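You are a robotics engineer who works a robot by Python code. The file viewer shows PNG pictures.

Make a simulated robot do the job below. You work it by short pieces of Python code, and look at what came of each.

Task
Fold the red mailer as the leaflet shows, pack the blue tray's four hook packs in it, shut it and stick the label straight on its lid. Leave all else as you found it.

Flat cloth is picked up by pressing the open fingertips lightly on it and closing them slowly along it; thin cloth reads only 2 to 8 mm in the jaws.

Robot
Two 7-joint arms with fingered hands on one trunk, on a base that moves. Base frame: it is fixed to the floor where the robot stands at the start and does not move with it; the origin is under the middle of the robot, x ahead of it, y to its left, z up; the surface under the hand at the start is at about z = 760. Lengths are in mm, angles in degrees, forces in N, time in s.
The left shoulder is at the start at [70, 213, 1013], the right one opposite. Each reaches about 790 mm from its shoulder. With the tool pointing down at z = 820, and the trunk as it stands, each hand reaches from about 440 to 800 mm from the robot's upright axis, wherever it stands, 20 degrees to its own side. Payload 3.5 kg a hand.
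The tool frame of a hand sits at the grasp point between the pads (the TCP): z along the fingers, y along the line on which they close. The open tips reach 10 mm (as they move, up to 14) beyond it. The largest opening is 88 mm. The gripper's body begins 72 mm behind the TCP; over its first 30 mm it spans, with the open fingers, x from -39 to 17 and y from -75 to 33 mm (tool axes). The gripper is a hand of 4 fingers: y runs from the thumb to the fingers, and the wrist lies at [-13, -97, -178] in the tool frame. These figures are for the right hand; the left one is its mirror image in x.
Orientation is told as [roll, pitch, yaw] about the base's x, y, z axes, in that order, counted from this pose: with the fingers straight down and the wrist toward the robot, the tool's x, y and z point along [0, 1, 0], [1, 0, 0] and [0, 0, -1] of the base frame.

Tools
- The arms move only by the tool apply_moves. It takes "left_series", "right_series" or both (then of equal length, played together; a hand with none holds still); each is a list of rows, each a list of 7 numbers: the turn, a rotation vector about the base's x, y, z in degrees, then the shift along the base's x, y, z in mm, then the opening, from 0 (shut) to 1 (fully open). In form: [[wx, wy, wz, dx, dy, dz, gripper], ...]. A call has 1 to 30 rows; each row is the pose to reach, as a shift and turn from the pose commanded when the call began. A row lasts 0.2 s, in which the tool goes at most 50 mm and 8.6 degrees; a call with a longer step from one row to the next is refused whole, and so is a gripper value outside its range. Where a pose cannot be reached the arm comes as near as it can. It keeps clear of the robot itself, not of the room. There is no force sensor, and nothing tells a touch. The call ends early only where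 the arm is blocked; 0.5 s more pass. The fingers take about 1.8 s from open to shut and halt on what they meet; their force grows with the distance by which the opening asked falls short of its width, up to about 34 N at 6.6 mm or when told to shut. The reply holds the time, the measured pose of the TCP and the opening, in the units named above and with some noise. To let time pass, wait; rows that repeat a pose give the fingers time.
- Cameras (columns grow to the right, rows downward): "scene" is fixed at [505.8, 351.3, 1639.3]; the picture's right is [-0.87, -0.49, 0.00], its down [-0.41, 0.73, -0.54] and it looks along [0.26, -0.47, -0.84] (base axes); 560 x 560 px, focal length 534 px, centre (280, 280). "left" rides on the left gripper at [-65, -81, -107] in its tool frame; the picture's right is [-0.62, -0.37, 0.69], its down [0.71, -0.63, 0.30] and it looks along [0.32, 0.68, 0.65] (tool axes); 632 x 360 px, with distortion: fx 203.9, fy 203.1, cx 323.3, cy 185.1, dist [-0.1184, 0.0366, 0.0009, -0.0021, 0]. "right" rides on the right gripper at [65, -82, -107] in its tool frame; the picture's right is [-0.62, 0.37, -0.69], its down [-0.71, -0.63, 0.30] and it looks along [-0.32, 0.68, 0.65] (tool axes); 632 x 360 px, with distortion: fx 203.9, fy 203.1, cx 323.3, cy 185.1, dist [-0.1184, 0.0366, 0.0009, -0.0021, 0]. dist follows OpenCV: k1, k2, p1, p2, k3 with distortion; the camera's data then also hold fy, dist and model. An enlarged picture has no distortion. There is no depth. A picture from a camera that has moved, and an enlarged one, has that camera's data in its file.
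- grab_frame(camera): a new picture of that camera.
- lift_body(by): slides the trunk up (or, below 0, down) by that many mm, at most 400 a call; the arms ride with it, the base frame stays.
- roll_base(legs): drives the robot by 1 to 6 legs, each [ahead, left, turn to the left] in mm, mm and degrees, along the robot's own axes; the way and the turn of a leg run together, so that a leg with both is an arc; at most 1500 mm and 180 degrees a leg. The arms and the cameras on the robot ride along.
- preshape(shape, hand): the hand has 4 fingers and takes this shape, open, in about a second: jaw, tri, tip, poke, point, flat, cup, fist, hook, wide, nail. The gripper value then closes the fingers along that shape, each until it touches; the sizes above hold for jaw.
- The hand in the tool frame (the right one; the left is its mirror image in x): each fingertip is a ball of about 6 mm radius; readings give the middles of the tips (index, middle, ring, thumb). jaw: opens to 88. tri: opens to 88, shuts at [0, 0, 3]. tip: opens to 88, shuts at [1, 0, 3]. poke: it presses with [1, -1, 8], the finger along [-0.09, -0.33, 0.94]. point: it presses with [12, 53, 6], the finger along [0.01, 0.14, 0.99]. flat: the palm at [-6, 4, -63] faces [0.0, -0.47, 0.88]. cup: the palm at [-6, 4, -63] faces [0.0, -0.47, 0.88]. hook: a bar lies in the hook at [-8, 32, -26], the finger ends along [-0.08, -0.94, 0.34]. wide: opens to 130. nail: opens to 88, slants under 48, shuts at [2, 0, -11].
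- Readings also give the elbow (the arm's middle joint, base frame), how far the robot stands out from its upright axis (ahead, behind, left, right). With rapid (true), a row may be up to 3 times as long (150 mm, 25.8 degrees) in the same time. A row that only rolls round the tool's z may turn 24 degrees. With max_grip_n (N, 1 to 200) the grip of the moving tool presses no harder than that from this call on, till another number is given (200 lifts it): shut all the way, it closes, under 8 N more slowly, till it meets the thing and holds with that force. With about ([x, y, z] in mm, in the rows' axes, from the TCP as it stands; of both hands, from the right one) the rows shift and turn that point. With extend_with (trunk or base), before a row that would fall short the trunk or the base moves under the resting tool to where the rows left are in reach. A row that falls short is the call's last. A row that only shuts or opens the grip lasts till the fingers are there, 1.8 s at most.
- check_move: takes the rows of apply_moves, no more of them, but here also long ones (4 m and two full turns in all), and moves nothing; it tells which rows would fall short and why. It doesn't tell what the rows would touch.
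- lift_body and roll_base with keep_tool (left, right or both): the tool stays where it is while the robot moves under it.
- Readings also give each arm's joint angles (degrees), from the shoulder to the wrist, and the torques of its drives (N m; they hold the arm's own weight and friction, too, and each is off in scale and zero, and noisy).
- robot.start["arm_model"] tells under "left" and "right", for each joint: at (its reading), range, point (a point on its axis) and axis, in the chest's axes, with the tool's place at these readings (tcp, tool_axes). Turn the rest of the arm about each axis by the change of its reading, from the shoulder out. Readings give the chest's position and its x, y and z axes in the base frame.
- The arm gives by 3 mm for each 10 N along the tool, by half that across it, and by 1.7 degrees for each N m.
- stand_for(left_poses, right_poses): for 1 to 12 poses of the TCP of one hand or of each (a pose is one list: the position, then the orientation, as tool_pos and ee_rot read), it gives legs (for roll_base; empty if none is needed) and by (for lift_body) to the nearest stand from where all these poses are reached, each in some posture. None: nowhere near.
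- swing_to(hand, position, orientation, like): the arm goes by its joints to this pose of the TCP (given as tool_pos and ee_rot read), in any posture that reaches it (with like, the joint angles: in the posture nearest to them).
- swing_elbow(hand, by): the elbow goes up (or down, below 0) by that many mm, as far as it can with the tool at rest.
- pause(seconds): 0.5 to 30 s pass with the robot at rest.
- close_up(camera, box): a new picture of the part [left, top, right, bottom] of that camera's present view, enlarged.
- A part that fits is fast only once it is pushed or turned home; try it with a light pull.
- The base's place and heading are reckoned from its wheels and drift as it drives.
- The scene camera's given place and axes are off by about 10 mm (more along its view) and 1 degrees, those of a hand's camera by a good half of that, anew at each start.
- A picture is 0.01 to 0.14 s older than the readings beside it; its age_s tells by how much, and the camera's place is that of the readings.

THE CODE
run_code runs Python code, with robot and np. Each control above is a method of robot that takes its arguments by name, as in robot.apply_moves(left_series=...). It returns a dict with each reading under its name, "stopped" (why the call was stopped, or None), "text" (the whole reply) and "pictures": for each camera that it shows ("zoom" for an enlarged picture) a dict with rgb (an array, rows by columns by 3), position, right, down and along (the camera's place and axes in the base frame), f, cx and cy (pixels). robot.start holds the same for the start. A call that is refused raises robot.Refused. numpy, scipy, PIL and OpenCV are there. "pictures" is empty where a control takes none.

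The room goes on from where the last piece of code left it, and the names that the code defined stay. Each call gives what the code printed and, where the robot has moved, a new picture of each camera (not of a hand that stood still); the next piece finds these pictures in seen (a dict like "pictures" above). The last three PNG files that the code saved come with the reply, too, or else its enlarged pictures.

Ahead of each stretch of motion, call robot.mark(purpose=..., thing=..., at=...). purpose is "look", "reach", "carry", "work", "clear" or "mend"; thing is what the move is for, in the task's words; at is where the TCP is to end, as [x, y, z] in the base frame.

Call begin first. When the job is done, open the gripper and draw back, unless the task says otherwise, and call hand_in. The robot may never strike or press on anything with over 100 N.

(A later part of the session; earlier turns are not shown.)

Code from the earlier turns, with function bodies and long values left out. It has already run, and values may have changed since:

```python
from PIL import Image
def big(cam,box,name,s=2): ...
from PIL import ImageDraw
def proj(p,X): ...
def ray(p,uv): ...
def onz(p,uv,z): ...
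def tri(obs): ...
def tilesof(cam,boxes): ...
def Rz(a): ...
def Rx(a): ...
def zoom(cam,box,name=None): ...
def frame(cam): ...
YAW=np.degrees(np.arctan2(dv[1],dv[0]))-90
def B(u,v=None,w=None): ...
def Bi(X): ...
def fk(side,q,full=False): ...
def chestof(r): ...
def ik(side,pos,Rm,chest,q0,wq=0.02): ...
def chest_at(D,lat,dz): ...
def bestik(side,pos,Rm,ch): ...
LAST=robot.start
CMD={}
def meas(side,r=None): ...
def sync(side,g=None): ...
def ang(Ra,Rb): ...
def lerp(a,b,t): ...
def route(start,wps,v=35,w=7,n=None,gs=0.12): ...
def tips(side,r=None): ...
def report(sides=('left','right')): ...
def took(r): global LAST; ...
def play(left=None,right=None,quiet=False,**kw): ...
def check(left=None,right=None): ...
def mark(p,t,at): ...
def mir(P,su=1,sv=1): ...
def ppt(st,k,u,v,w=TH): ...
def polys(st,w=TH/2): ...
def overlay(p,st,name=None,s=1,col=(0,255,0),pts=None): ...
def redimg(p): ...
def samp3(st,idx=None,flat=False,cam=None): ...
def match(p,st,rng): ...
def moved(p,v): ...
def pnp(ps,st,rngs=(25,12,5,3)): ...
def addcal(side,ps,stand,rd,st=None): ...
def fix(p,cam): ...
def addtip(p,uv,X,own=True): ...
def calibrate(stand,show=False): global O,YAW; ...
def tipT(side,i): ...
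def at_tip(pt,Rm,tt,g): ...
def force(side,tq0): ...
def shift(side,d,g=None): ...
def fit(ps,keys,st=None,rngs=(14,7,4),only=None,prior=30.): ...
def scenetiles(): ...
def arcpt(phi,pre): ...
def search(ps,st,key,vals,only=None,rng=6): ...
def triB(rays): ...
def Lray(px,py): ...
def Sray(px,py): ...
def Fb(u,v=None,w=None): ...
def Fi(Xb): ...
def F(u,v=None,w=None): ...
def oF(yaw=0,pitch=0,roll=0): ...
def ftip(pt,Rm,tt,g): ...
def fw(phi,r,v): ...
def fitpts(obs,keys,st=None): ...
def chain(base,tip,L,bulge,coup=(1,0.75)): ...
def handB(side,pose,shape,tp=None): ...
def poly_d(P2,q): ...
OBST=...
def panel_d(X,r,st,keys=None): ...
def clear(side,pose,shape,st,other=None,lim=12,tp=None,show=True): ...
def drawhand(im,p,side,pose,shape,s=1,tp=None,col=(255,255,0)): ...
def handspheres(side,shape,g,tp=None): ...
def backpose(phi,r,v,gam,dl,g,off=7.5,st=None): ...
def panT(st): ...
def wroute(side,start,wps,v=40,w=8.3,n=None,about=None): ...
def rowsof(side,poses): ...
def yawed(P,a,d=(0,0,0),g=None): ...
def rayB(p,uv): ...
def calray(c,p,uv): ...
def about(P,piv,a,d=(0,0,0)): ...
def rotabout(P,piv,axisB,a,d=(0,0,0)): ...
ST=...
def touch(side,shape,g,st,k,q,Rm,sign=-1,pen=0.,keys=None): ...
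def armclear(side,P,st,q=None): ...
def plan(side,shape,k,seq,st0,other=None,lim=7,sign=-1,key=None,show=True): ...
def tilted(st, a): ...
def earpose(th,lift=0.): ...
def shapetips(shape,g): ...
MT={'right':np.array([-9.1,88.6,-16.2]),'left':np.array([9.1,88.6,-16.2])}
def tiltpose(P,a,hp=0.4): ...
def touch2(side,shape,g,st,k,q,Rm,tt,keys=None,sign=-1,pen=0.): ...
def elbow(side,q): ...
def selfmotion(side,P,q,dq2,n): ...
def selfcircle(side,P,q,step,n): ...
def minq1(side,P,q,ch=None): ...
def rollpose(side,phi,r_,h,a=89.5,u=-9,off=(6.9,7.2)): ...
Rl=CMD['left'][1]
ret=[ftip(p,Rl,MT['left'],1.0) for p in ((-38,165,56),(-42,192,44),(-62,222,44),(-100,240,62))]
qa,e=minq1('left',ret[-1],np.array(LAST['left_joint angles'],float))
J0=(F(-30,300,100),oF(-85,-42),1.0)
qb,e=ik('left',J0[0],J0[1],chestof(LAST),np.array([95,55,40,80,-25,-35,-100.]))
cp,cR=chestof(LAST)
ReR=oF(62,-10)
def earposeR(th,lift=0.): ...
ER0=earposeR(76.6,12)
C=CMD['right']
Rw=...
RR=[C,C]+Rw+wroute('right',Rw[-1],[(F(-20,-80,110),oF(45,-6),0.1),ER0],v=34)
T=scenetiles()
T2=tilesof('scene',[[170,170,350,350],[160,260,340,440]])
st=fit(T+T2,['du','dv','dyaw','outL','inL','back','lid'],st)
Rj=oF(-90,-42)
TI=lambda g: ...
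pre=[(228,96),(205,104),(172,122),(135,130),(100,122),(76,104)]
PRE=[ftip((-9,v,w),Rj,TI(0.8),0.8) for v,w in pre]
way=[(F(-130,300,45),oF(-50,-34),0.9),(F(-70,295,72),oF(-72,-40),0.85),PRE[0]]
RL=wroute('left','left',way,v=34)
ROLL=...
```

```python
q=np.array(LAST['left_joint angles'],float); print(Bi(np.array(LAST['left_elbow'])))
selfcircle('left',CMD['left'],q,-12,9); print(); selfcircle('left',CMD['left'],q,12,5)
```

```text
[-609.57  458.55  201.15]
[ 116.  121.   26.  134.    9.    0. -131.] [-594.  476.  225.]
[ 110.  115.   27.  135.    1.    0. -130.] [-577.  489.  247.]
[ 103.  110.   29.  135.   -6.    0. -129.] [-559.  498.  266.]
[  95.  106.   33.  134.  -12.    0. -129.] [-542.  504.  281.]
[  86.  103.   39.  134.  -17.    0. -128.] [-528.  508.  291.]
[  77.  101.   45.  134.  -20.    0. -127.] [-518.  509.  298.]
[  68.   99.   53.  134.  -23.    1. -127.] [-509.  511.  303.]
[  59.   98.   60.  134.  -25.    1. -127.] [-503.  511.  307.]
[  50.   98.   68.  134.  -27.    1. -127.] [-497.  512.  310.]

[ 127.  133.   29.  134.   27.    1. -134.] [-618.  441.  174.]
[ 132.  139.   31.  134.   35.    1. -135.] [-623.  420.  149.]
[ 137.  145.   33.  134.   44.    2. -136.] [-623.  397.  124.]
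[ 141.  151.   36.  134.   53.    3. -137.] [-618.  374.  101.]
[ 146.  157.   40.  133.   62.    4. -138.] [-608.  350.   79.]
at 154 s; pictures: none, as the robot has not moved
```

```python
mark('reach','left side panel of the red mailer',PRE[0][0])
took(robot.swing_elbow(hand='left',by=80)); print(LAST['left_joint angles'])
ER0=earposeR(ST['back'],10); ER=[earposeR(ST['back']),earposeR(84.5),earposeR(90)]
RH=(F(-12,-42,1),oF(48,0),0.3)
E4=(ER[-1][0]+Rz(YAW)@np.array([0,0,24.]),ReR,0.08)
RR=[ER0]+ER+[E4]+wroute('right',E4,[(F(-6,-70,100),oF(54,-4),0.25),(F(-12,-44,70),oF(48,0),0.3),(F(-12,-42,22),oF(48,0),0.3)],v=32)+[RH]
for i,b in enumerate(RR):
    Db=clear('right',b,'jaw',dict(ST,back=84 if i>2 else ST['back']),show=False); print(i,Fi(Bi(b[0])).round(),{k:round(float(v.min())) for k,v in Db.items() if v.min()<14})
for a in ((90,50,38),(120,52,34)):
    P,s,b=rollpose('left',*a); clear('right',RH,'jaw',s,other=(P,'jaw'),lim=30)
r=check(left=RL,right=RR)
```

```text
[96.6, 107.1, 32.3, 135.3, -10.6, 0.3, -129.1]
0 [  16. -119.   95.] {'eBR': 9}
1 [  16. -119.   85.] {'eBR': -1}
2 [   9. -119.   80.] {'eFR': 11, 'eBR': -4}
3 [   2. -119.   74.] {'eFR': 3, 'eBR': -4}
4 [   2. -119.   98.] {}
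5 [  -0. -100.   99.] {}
6 [ -4. -81.  99.] {}
7 [ -7. -64.  93.] {}
8 [-11. -48.  75.] {}
9 [-12. -43.  50.] {}
10 [-12. -42.  22.] {'floor': 11, 'table': 12}
11 [-12. -42.   1.] {'floor': -7, 'table': -9}
    right floor:tip2 -7,tip1 -5,tip3 -5,tip0 -4 | front:ring 28 | eFR:ring 18,palm 23 | table:tip3 -9,tip1 -8,tip0 -8,tip2 -5
    right floor:tip2 -7,tip1 -5,tip3 -5,tip0 -4 | front:ring 28 | eFR:ring 18,palm 23 | table:tip3 -9,tip1 -8,tip0 -8,tip2 -5
every row is in reach
left fingertips at the last pose, as now bent (base frame): [[671.0, 216.0, 867.0], [685.0, 212.0, 867.0], [699.0, 210.0, 869.0], [694.0, 287.0, 802.0]]
right fingertips at the last pose, as now bent (base frame): [[613.0, -34.0, 761.0], [621.0, -45.0, 761.0], [629.0, -56.0, 765.0], [603.0, -46.0, 763.0]]
at 156 s; pictures: scene, left
```

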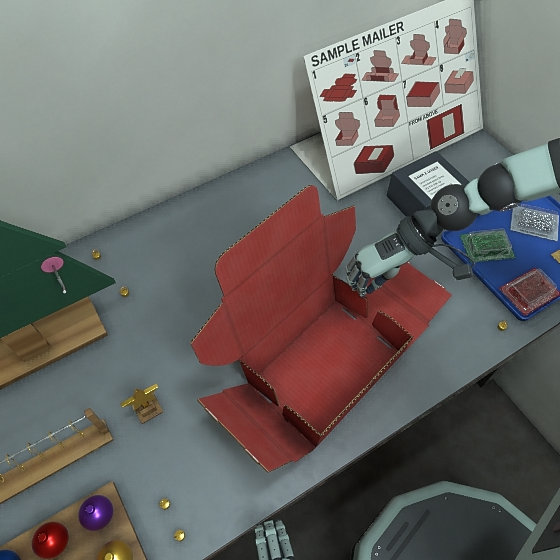

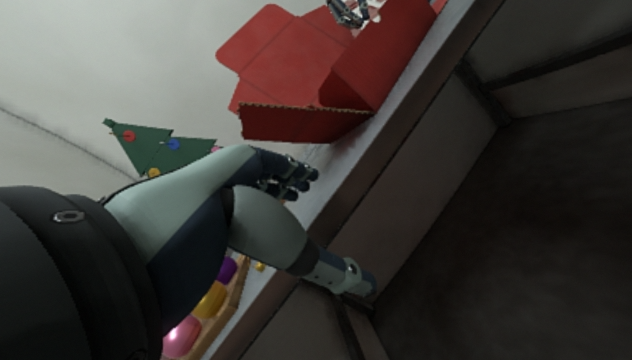

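```python
dv_=Rz(YAW)@np.array([1,1.5,0.])
RR2=[(P[0]+dv_,P[1],P[2]) for P in RR[:4]]; RR2=RR2+[RR2[-1]]+RR[4:]
mark('reach','left side panel (right hand squares the back wall and holds the floor)',PRE[0][0])
play(left=RL,right=RR2)
T=scenetiles(); T2=tilesof('scene',[[170,170,350,350],[160,260,340,440]])
st=search(T2,ST,'back',list(range(74,92,2)),only=['lid','tuck','wingL','wingR','back'],rng=4)
st=fit(T+T2,['du','dv','dyaw','outL','back','lid'],st)
overlay(frame('scene'),st,'a.png',s=2); overlay(frame('left'),st,'b.png',s=2)
```

```text
left jaw box [-70.6 240.5  74.1] err [-1.9  0.3  3. ] rot [-0.3  0.   0. ] w 70.4 q [  85.   60.   61.   73.  -17.  -75. -104.]
   tips tool [[-4.7, 40.7, 3.9], [8.8, 40.3, 2.5], [23.2, 41.8, 0.4], [-0.1, -41.9, 2.2]] box [[-75.9, 207.9, 98.7], [-62.4, 208.9, 99.4], [-48.0, 208.9, 102.0], [-70.1, 270.0, 44.3]]
   tq [7.98, 0.29, 6.57, -0.23, -1.02, -0.34, 0.14]
right jaw box [-77.5 -60.6  10.1] err [0.  1.1 9.1] rot [ 0.1  0.  -0.1] w 27.8 q [120.  18.  27. 113.   3.  13. -54.]
   tips tool [[5.6, 18.8, 2.4], [-10.0, 18.8, 2.4], [-23.0, 19.1, -0.2], [-1.4, -21.8, 2.4]] box [[-68.8, -43.1, 7.8], [-57.4, -53.7, 7.8], [-47.7, -62.4, 10.3], [-91.4, -77.4, 7.7]]
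   tq [7.38, -2.42, 0.93, 0.26, 0.98, -0.38, 0.0]
back {74: 6, 76: 6, 78: 9, 80: 11, 82: 12, 84: 47, 86: 40, 88: 16, 90: 11}
{'du': -64.7, 'dv': -20.0, 'dyaw': -1.1, 'outL': 52.5, 'back': 85.3, 'lid': -0.2} 578 0.32
at 160 s; pictures: scene, right, left, a.png, b.png
```

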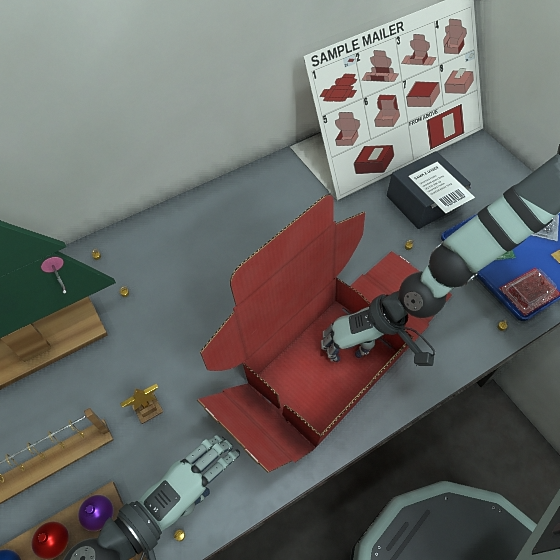

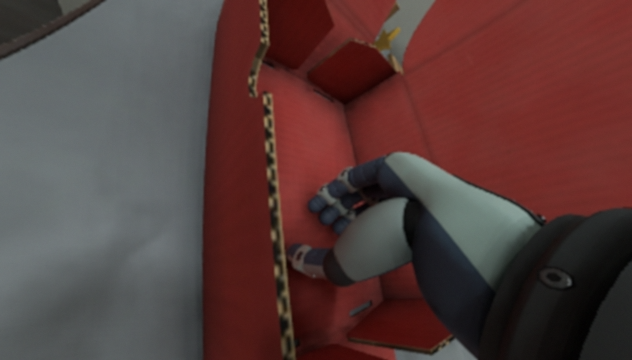

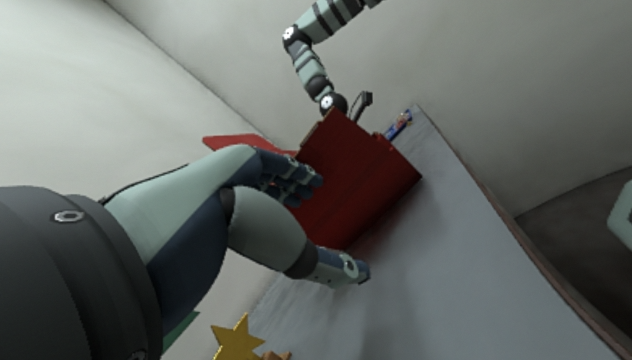

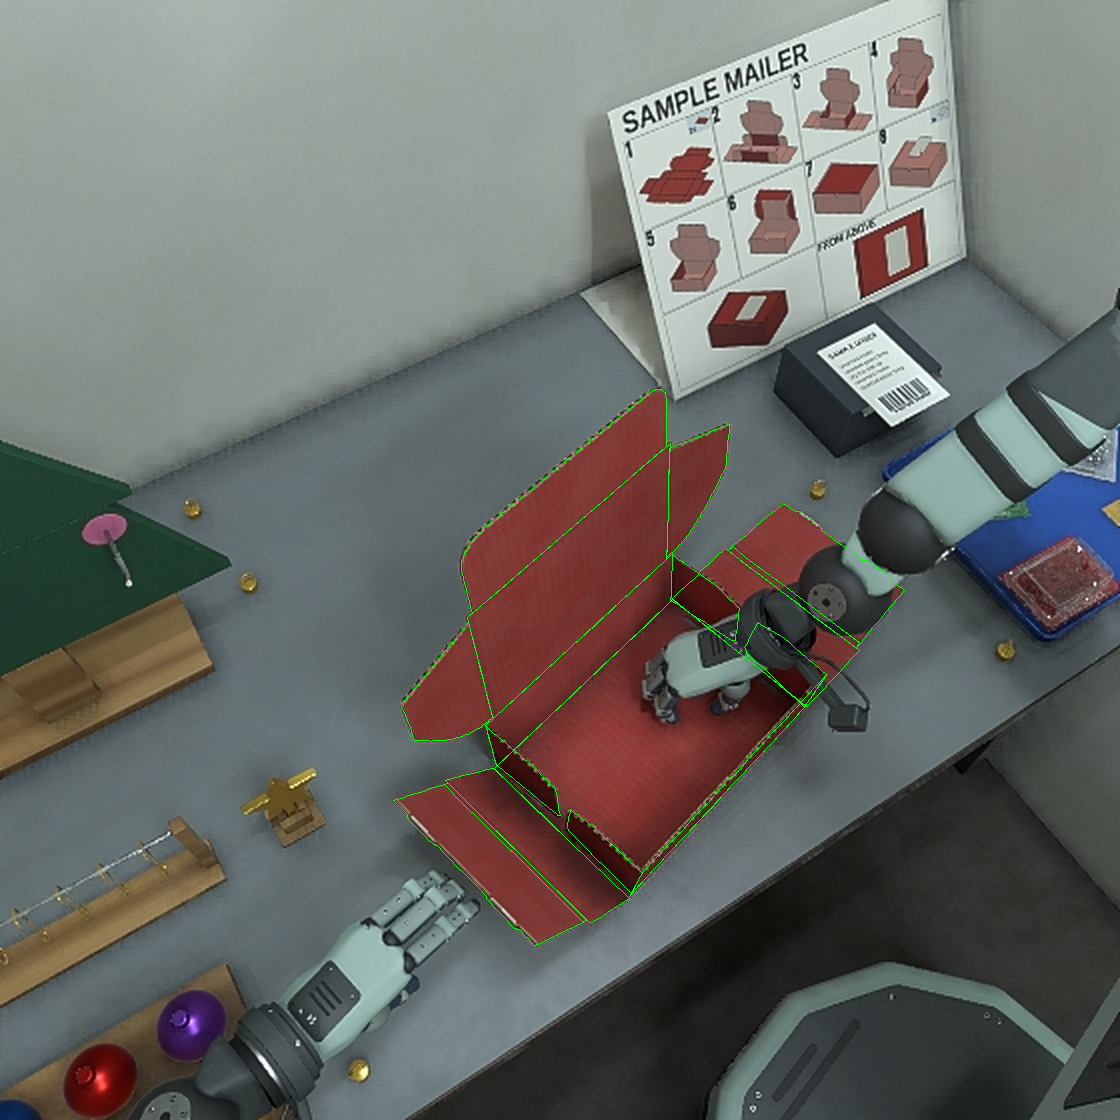

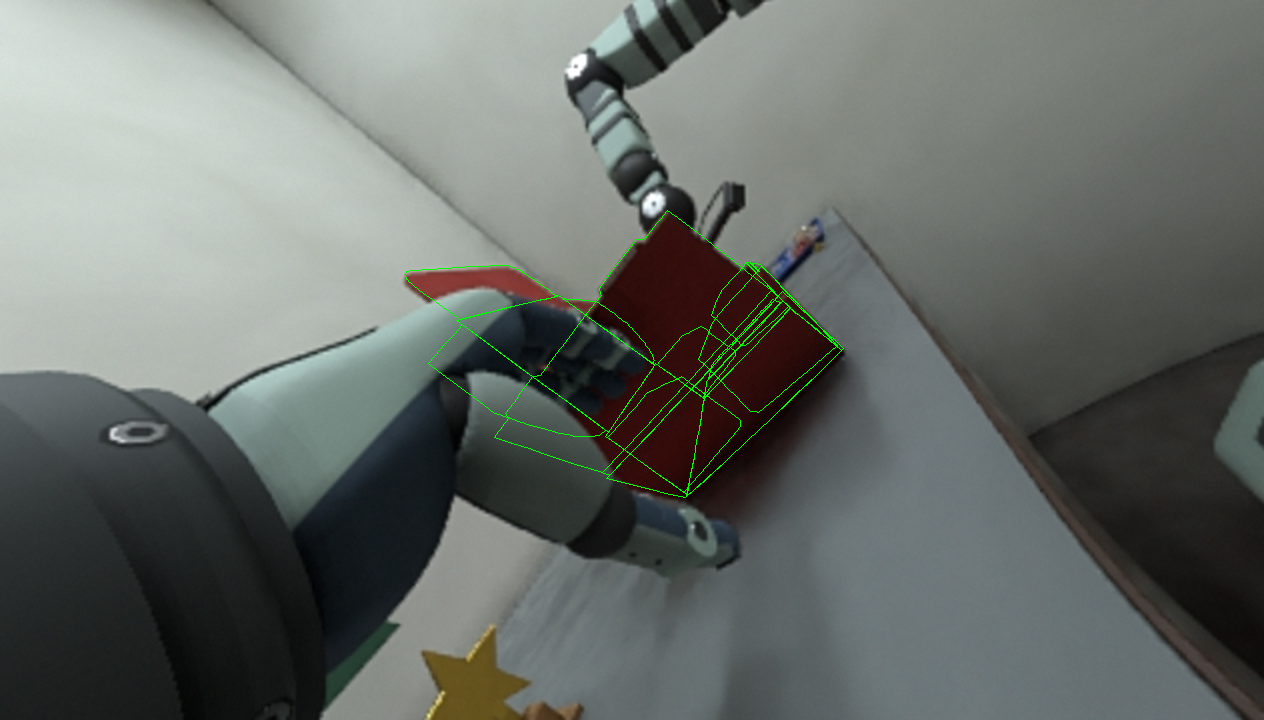

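```python
ST.update(back=st['back'],lid=0.)
dz=np.array([0,0,-2.])
ROLL=[rollpose('left',*a)[0] for a in ((90,50,38),(105,52,36),(120,52,34),(135,52,33),(150,50,33),(165,48,33),(180,46,34))]
ROLL=[(P[0]+dz,P[1],P[2]) for P in ROLL]; PRE=[(P[0]+dz,P[1],P[2]) for P in PRE]
mark('work','roll the left inner panel over the ears',ROLL[3][0])
play(left=route('left',PRE[1:]+ROLL[:4],v=20,w=5,gs=0.08))
z=zoom('scene',[215,335,355,475]); overlay(z,dict(ST,outL=89,strL=67,inL=68),'a.png',s=1.5)
overlay(frame('left'),dict(ST,outL=89,strL=67,inL=68),'b.png',s=2)
big('right',[200,0,420,160],'c.png',s=2)
```

```text
left jaw box [-73.7  78.9  45. ] err [-1.8  0.5  2.2] rot [-0.2  0.1  0. ] w 49.6 q [ 103.   40.   48.   95.    5.  -34. -108.]
   tips tool [[-5.4, 30.6, 2.7], [9.5, 34.2, 2.1], [23.6, 30.5, 0.2], [-0.3, -29.7, 2.5]] box [[-79.6, 49.0, 51.6], [-64.8, 45.4, 53.2], [-50.6, 49.3, 53.9], [-73.5, 106.5, 33.8]]
   tq [8.86, -1.52, 5.48, -0.53, -0.91, -0.07, 0.06]
at 164 s; pictures: scene, left, a.png, b.png, c.png
```

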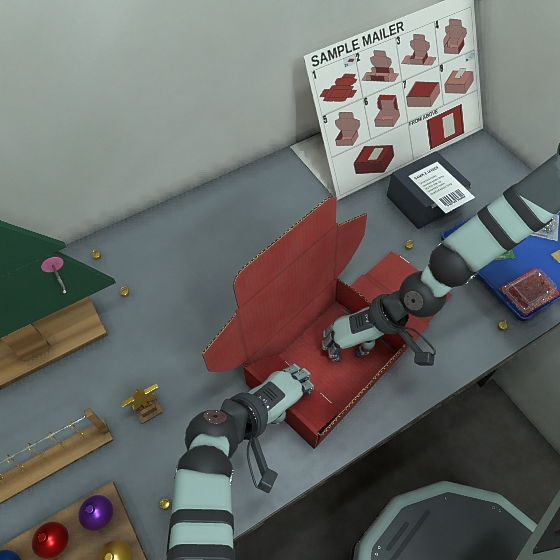

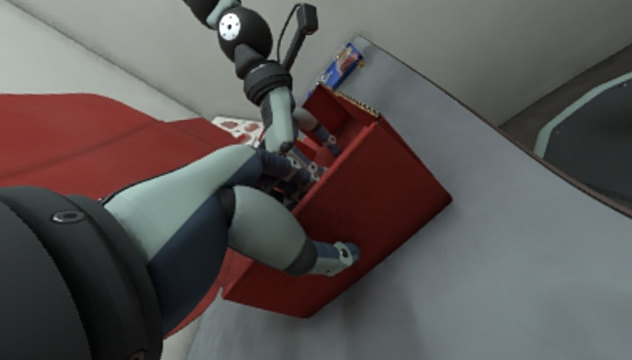

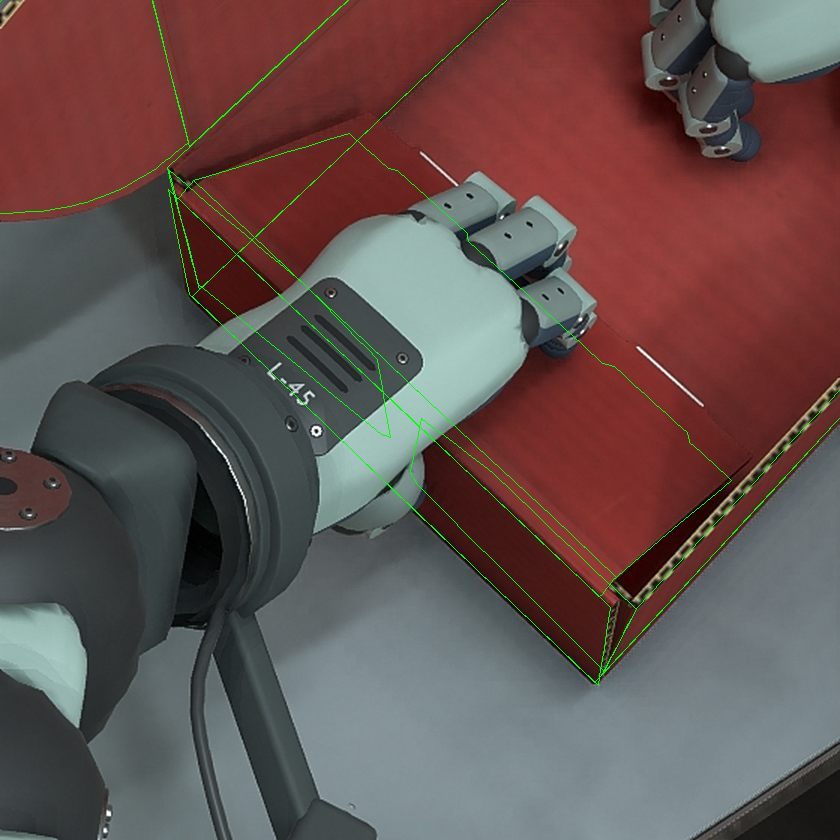

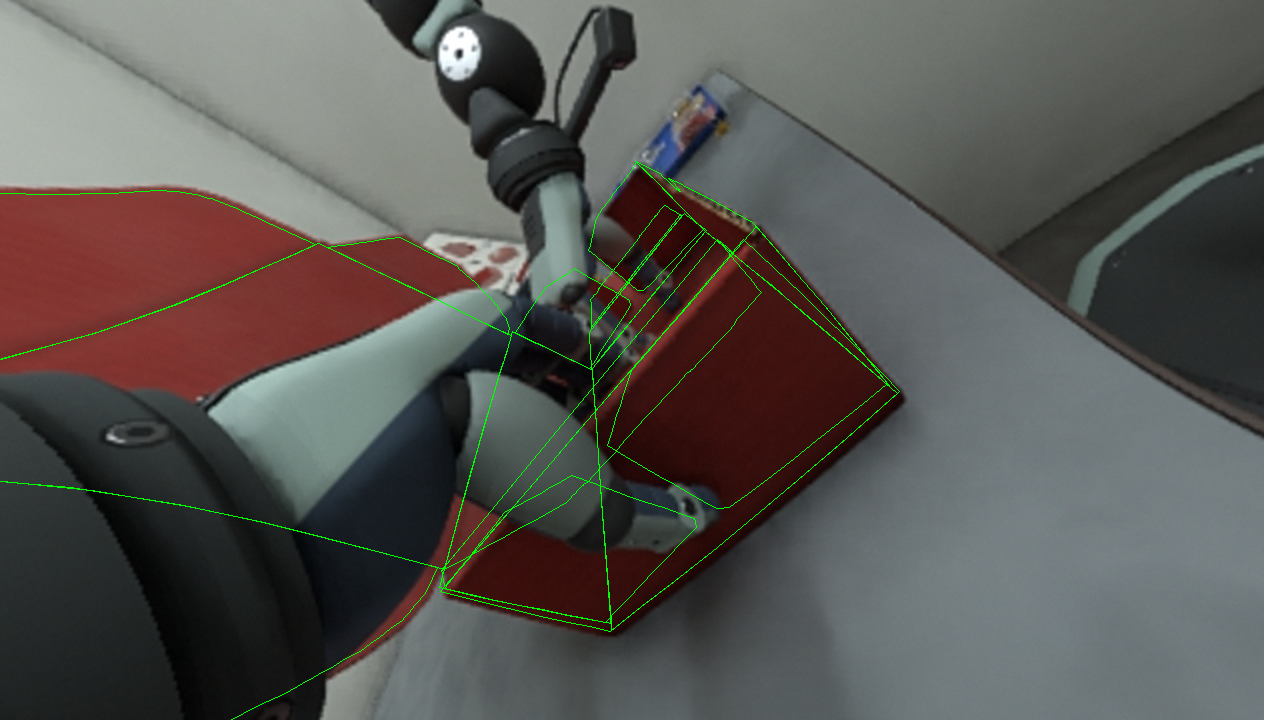

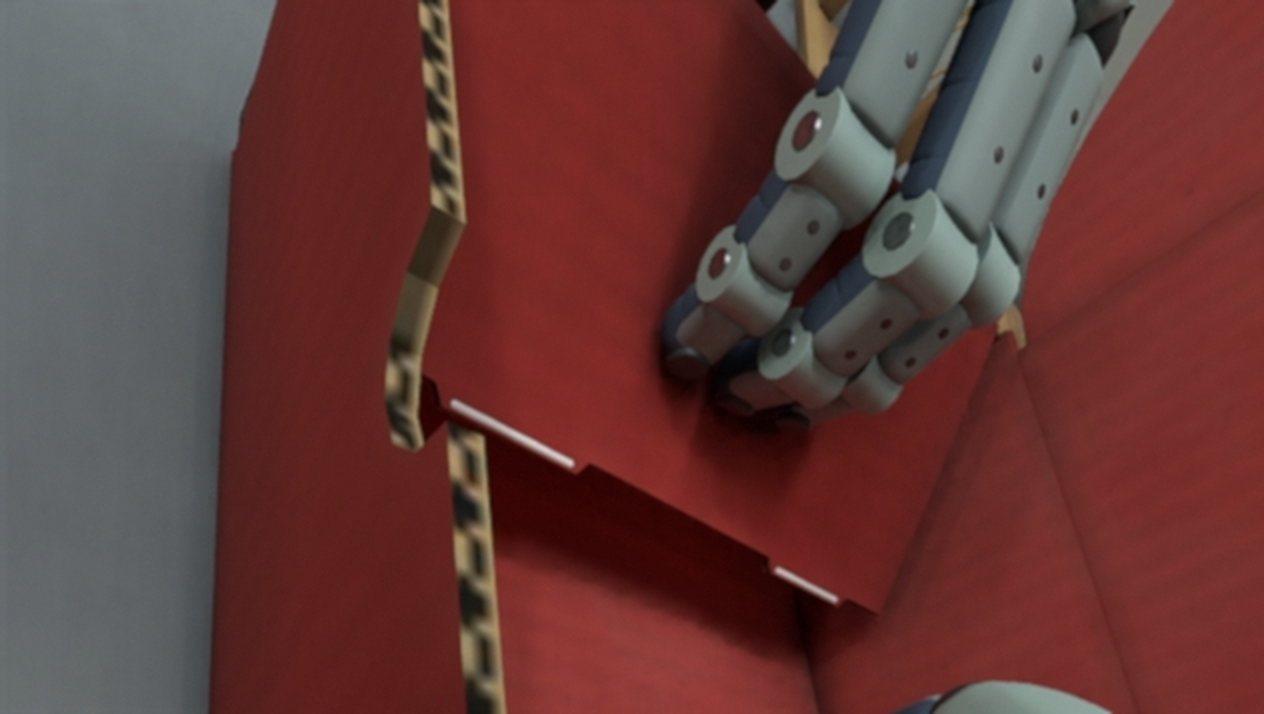

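```python
last=(ROLL[-1][0],ROLL[-1][1],0.04)
mark('work','roll the left inner panel home, tabs into the slots',last[0])
play(left=route('left',ROLL[4:]+[last],v=12,w=4,gs=0.07)+[last,last])
z=zoom('scene',[215,335,355,475]); overlay(z,dict(ST,outL=90,strL=90,inL=90),'a.png',s=1.5)
overlay(frame('left'),dict(ST,outL=90,strL=90,inL=90),'b.png',s=2)
big('right',[230,0,410,140],'c.png',s=2)
```

```text
left jaw box [-72.6  92.9  37.9] err [-1.1 -1.6  3. ] rot [-0.   0.2  0. ] w 23.9 q [ 113.   30.   45.   97.   20.  -28. -104.]
   tips tool [[-4.9, 17.9, 2.4], [9.0, 18.8, 3.3], [22.8, 21.9, 0.2], [-1.0, -12.7, 1.3]] box [[-77.9, 75.2, 34.7], [-64.0, 74.1, 33.7], [-50.2, 70.6, 36.6], [-73.4, 105.6, 37.3]]
   tq [9.8, 0.34, 4.85, -1.24, -0.29, 0.02, 0.04]
at 167 s; pictures: scene, left, a.png, b.png, c.png
```

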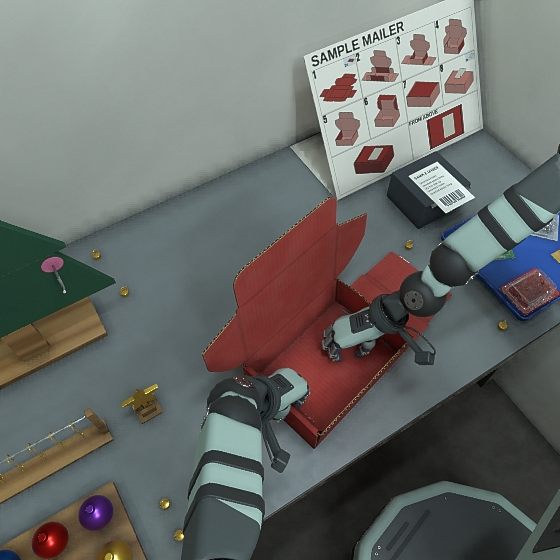

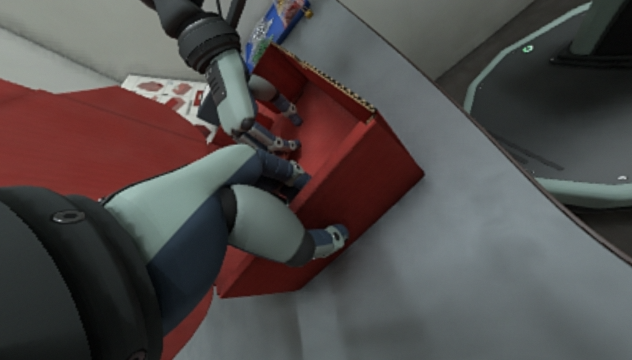

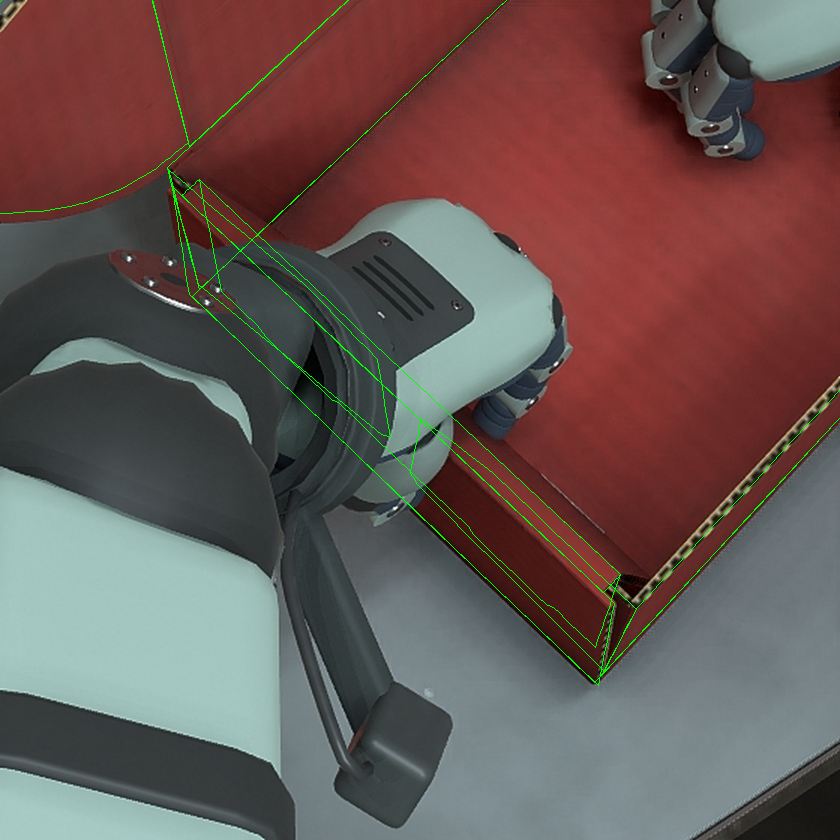

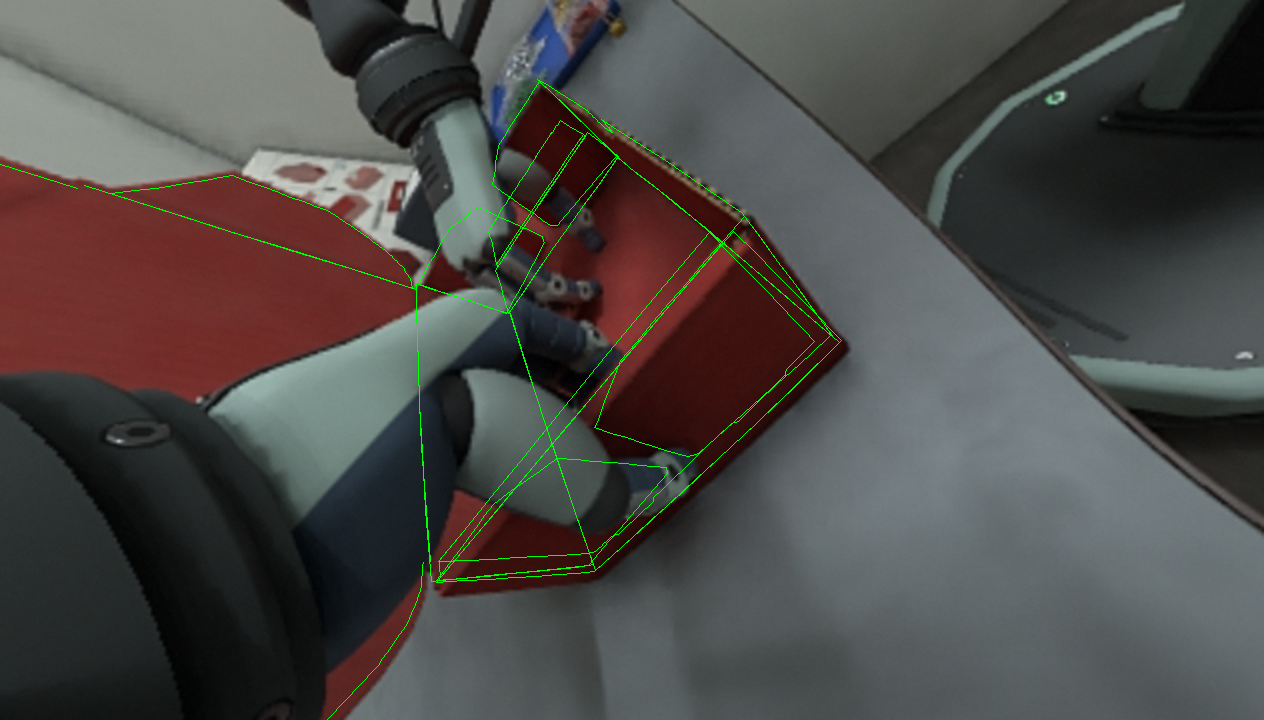

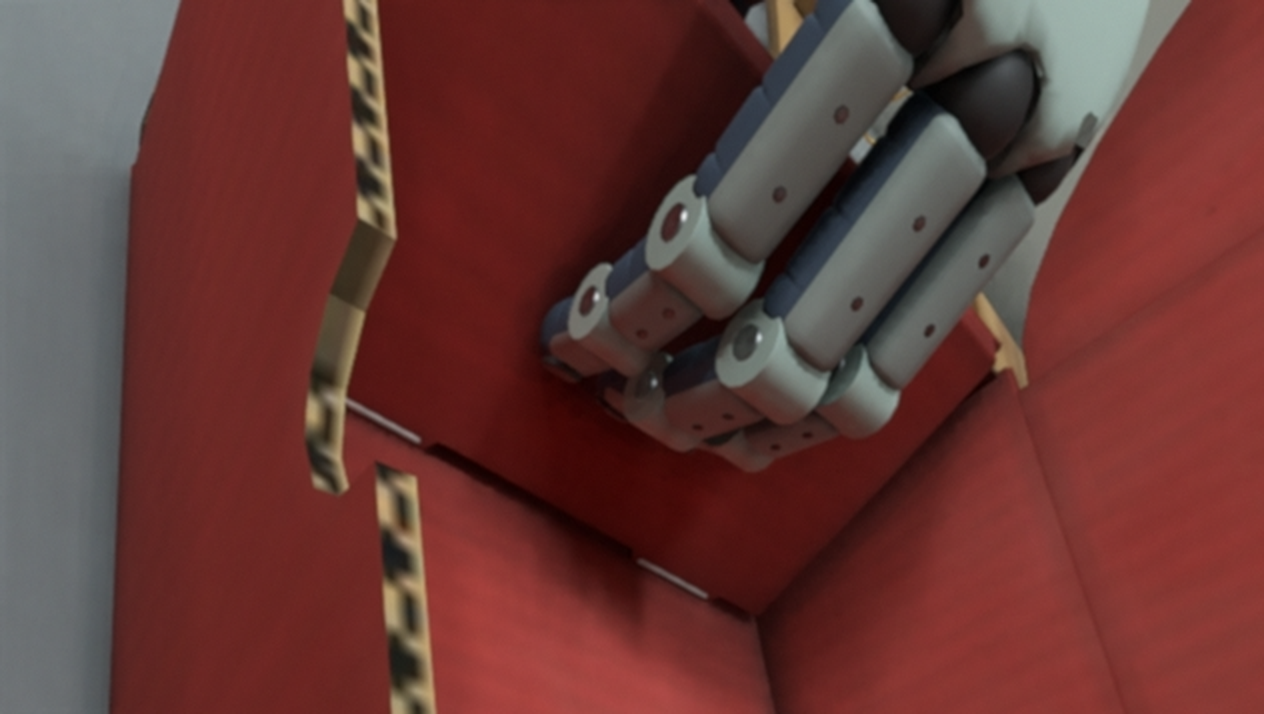

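```python
z=zoom('scene',[285,395,345,455]); Image.fromarray(z['rgb']).resize((1120,1120),Image.LANCZOS).save('a.png')
zl=zoom('left',[330,80,440,190]); Image.fromarray(zl['rgb']).resize((1000,int(1000*zl['rgb'].shape[0]/zl['rgb'].shape[1])),Image.LANCZOS).save('b.png'); print(zl['rgb'].shape)
zr=zoom('right',[265,40,355,100]); Image.fromarray(zr['rgb']).resize((zr['rgb'].shape[1]*2,zr['rgb'].shape[0]*2),Image.LANCZOS).save('c.png'); print(zr['rgb'].shape)
print(Fi(Bi(tips('left'))).round(1))
```

```text
(357, 632, 3)
(357, 632, 3)
[[-14.9  94.9  34.7]
 [ -1.   94.   33.7]
 [ 12.8  90.8  36.6]
 [-11.  125.4  37.3]]
at 167 s; pictures: a.png, b.png, c.png
```

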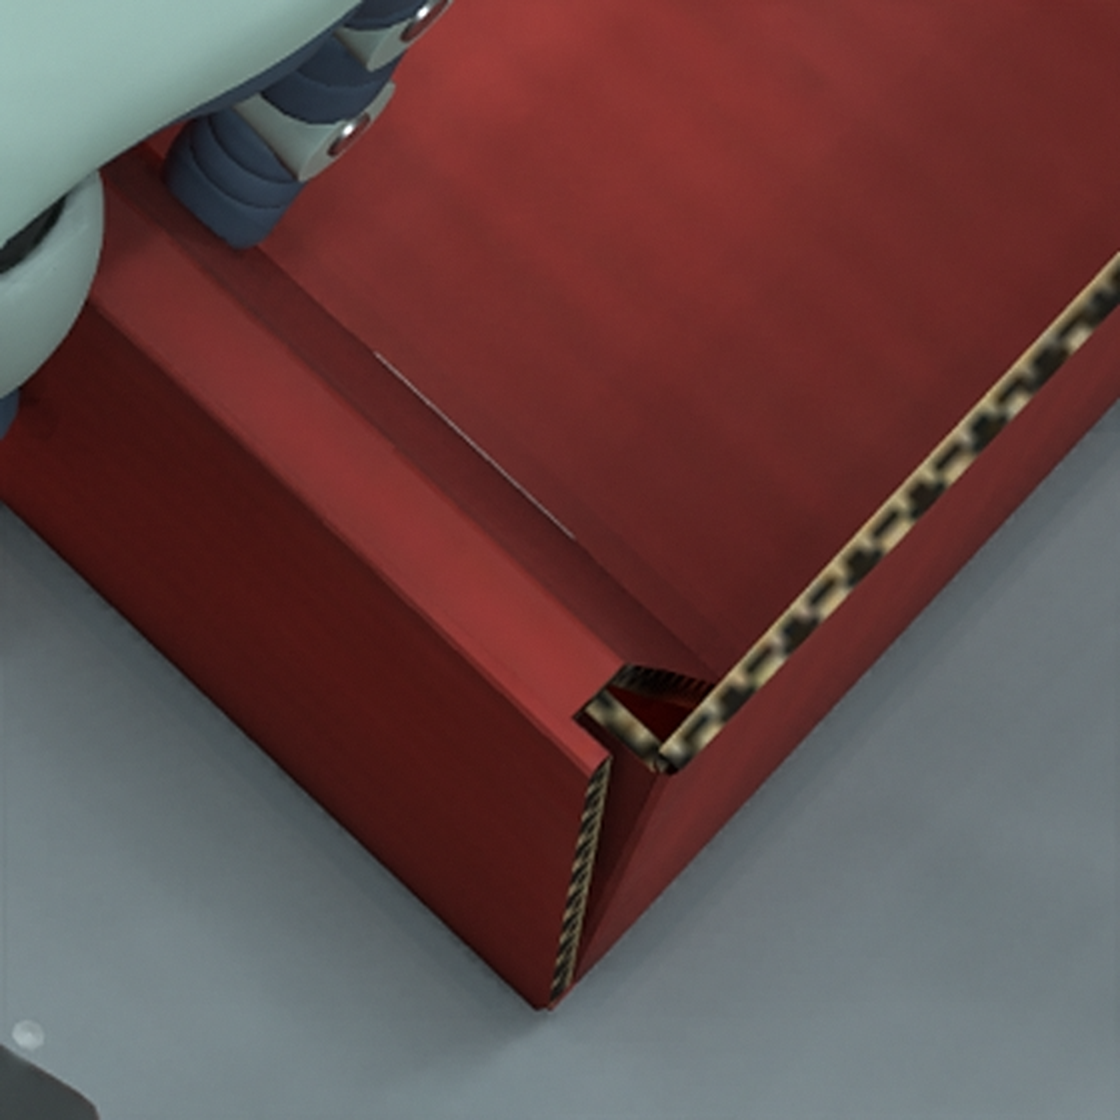

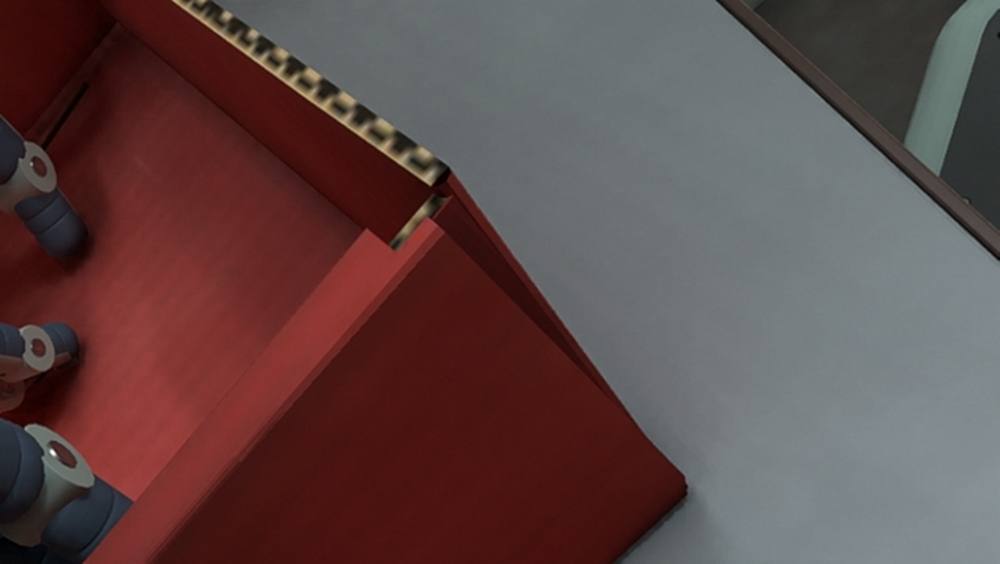

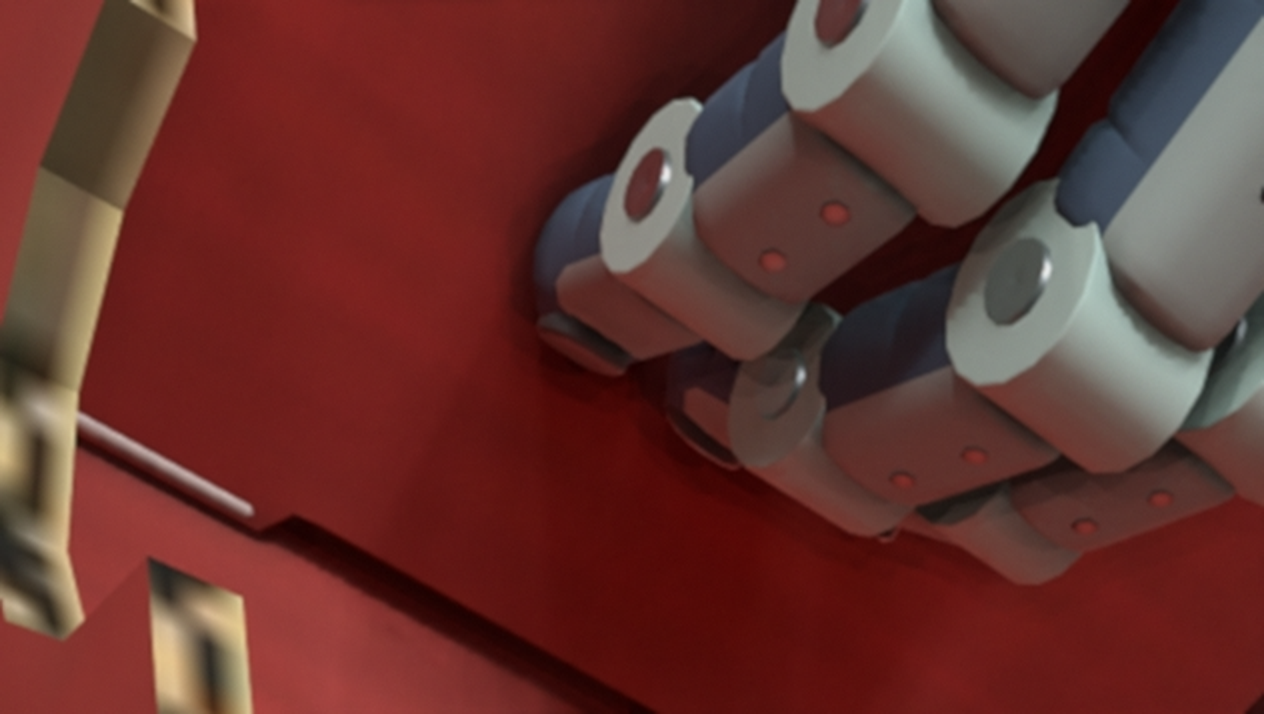

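```python
for px in ((377,355),(575,538)): print('tab',Fi(Bi(onz(z,np.array(px)/2,762.85+2.5))).round(1))
print('floor corner',Fi(Bi(onz(z,np.array((545,1008))/2,762.85+0.3))).round(1))
k=632/1000
for nm,a,b in (('outer top',(600,777),(441,229)),('strip inner',(625,665),(367,229)),('front wall top',(668,768),(440,178)),('floor corner',(545,1008),(687,492))):
    X=tri([(z,np.array(a)/2),(zl,np.array(b)*k)]); X=X[0] if isinstance(X,tuple) else X; print(nm,Fi(Bi(X)).round(1))
def onu(p,uv,u):
    o=Fi(Bi(p['position'])); d=Fi(Bi(p['position']+ray(p,uv)))-o; return o+d*(u-o[0])/d[0]
print(onu(z,np.array((600,777))/2,-79.7).round(1),onu(z,np.array((625,665))/2,-76).round(1))
for px in ((250,512),(262,530),(295,516)): print(Fi(Bi(onz(zr,np.array(px)/2,762.85+2))).round(1))
```

```text
tab [-29.4  86.    2.5]
tab [-53.2  85.8   2.5]
floor corner [-78.7 117.6   0.3]
outer top [-80.2 117.5  72.6]
strip inner [-75.6 109.4  72.8]
front wall top [-83.8 113.4  73.5]
floor corner [-78.3 115.7 -12.1]
[-79.7 117.6  74.2] [-76.  111.1  80.1]
[-28.1  91.    2. ]
[-27.1  89.7   2. ]
[-23.6  93.4   2. ]
at 167 s; pictures: none, as the robot has not moved
```

```python
C=CMD['left']; P=(C[0]+Rz(YAW)@np.array([0,1.5,0.]),C[1],0.0)
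mark('work','pinch the left inner panel home',P[0])
play(left=[P,P,P],max_grip_n=30)
print(Fi(Bi(tips('left'))).round(1))
z=zoom('scene',[285,395,345,455]); Image.fromarray(z['rgb']).resize((1120,1120),Image.LANCZOS).save('a.png')
big('right',[230,0,410,140],'c.png',s=2)
```

```text
left jaw box [-74.1  93.7  37.9] err [-2.6 -2.3  3. ] rot [-0.1  0.1  0. ] w 20.9 q [ 113.   31.   45.   97.   20.  -28. -104.]
   tips tool [[-4.9, 17.9, 2.4], [8.8, 18.8, 2.9], [22.9, 18.6, -0.7], [-0.3, -12.1, 1.2]] box [[-79.4, 76.1, 34.7], [-65.7, 74.9, 34.2], [-51.6, 74.7, 37.7], [-74.2, 105.9, 37.3]]
   tq [9.79, 0.31, 4.45, -1.23, 0.22, -0.11, 0.07]
[[-16.5  95.7  34.7]
 [ -2.8  94.9  34.2]
 [ 11.3  94.9  37.7]
 [-11.9 125.6  37.3]]
at 168 s; pictures: scene, a.png, c.png
```

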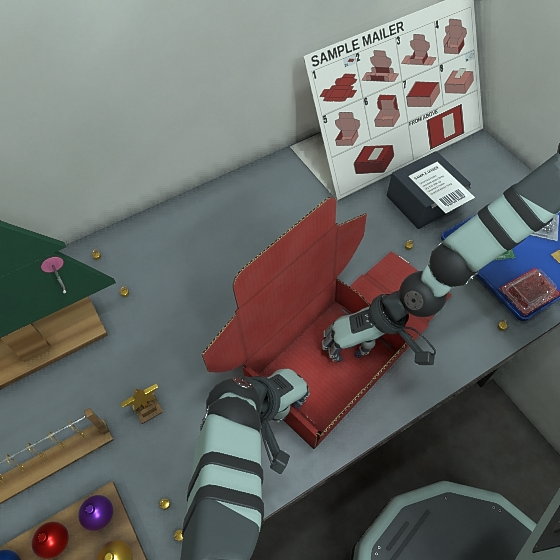

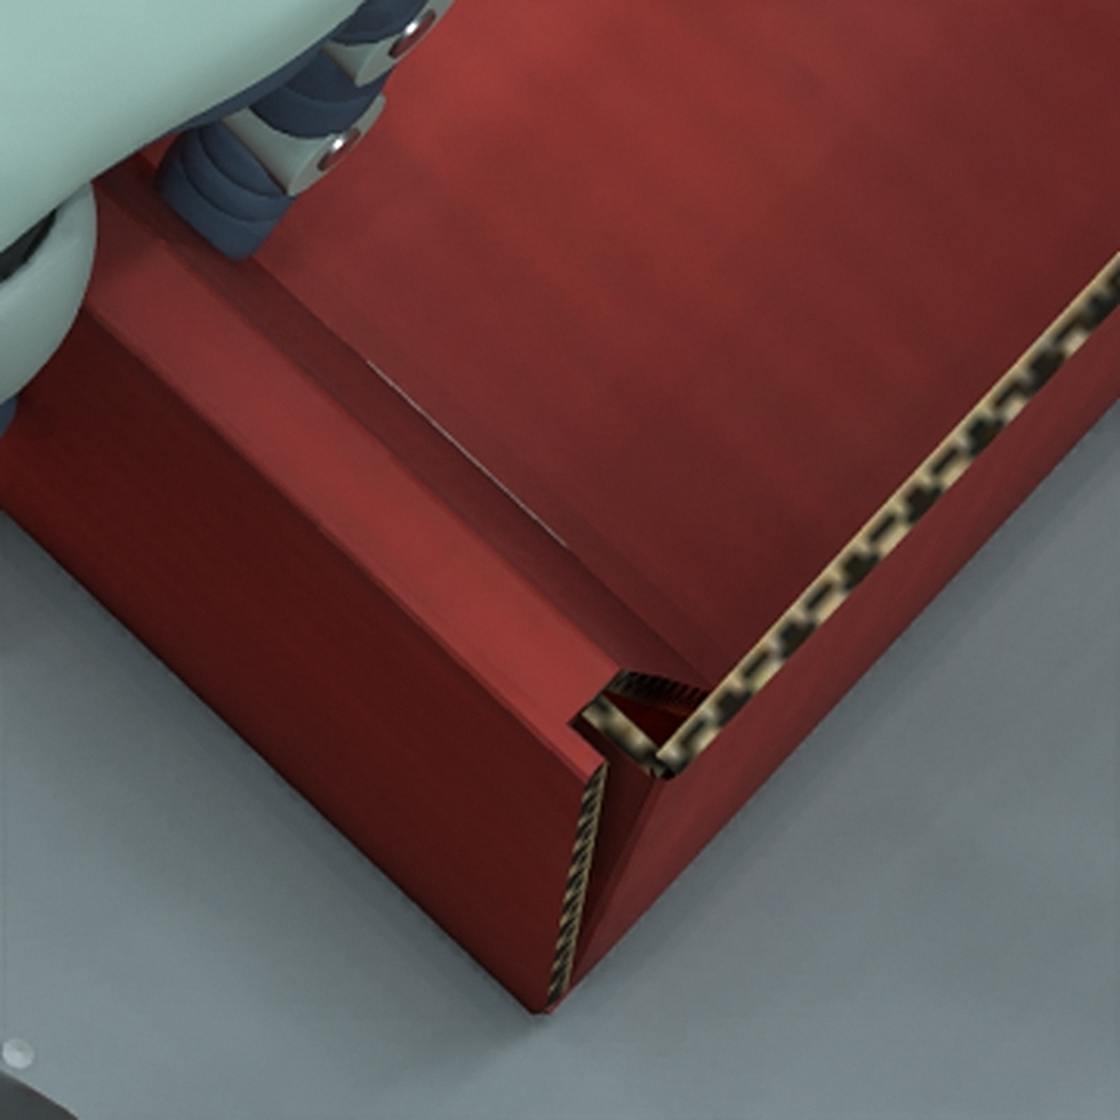

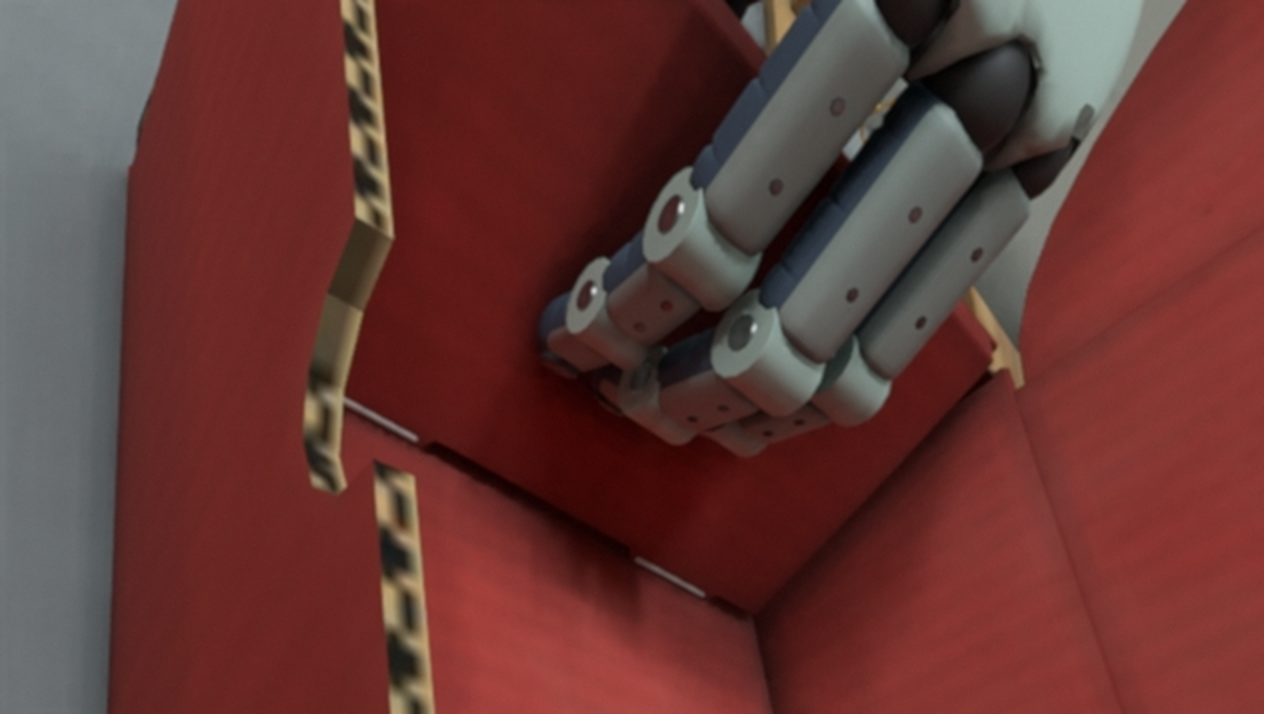

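```python
zr=zoom('right',[310,0,390,80]); zr2=zoom('right',[310,65,350,95]); zl=zoom('left',[345,95,395,135])
def ov(p,sts,name,s=2,keys=('strL','inL','outL')):
    im=Image.fromarray(p['rgb']); im=im.resize((int(im.width*s),int(im.height*s)),Image.LANCZOS); d=ImageDraw.Draw(im)
    for st_,col in sts:
        for k,P in polys(st_,w=0.0).items():
            if k in keys:
                for a,b in zip(P,np.roll(P,-1,0)):
                    q=proj(p,B(np.linspace(a,b,8)))*s
                    if (np.abs(q)<9000).all(): d.line([tuple(x) for x in q],fill=col)
    im.save(name)
s1=dict(ST,outL=90,strL=90,inL=72); s2=dict(ST,outL=90,strL=108,inL=54)
ov(zr,[(s1,(0,255,0)),(s2,(0,200,255))],'a.png'); ov(zl,[(s1,(0,255,0)),(s2,(0,200,255))],'b.png'); ov(zr2,[],'c.png')
print(Fi(Bi(zr['position'])),Fi(Bi(zl['position'])))
```

```text
[-109.92  -58.15  117.72] [-75.27 190.94 148.37]
at 168 s; pictures: a.png, b.png, c.png
```

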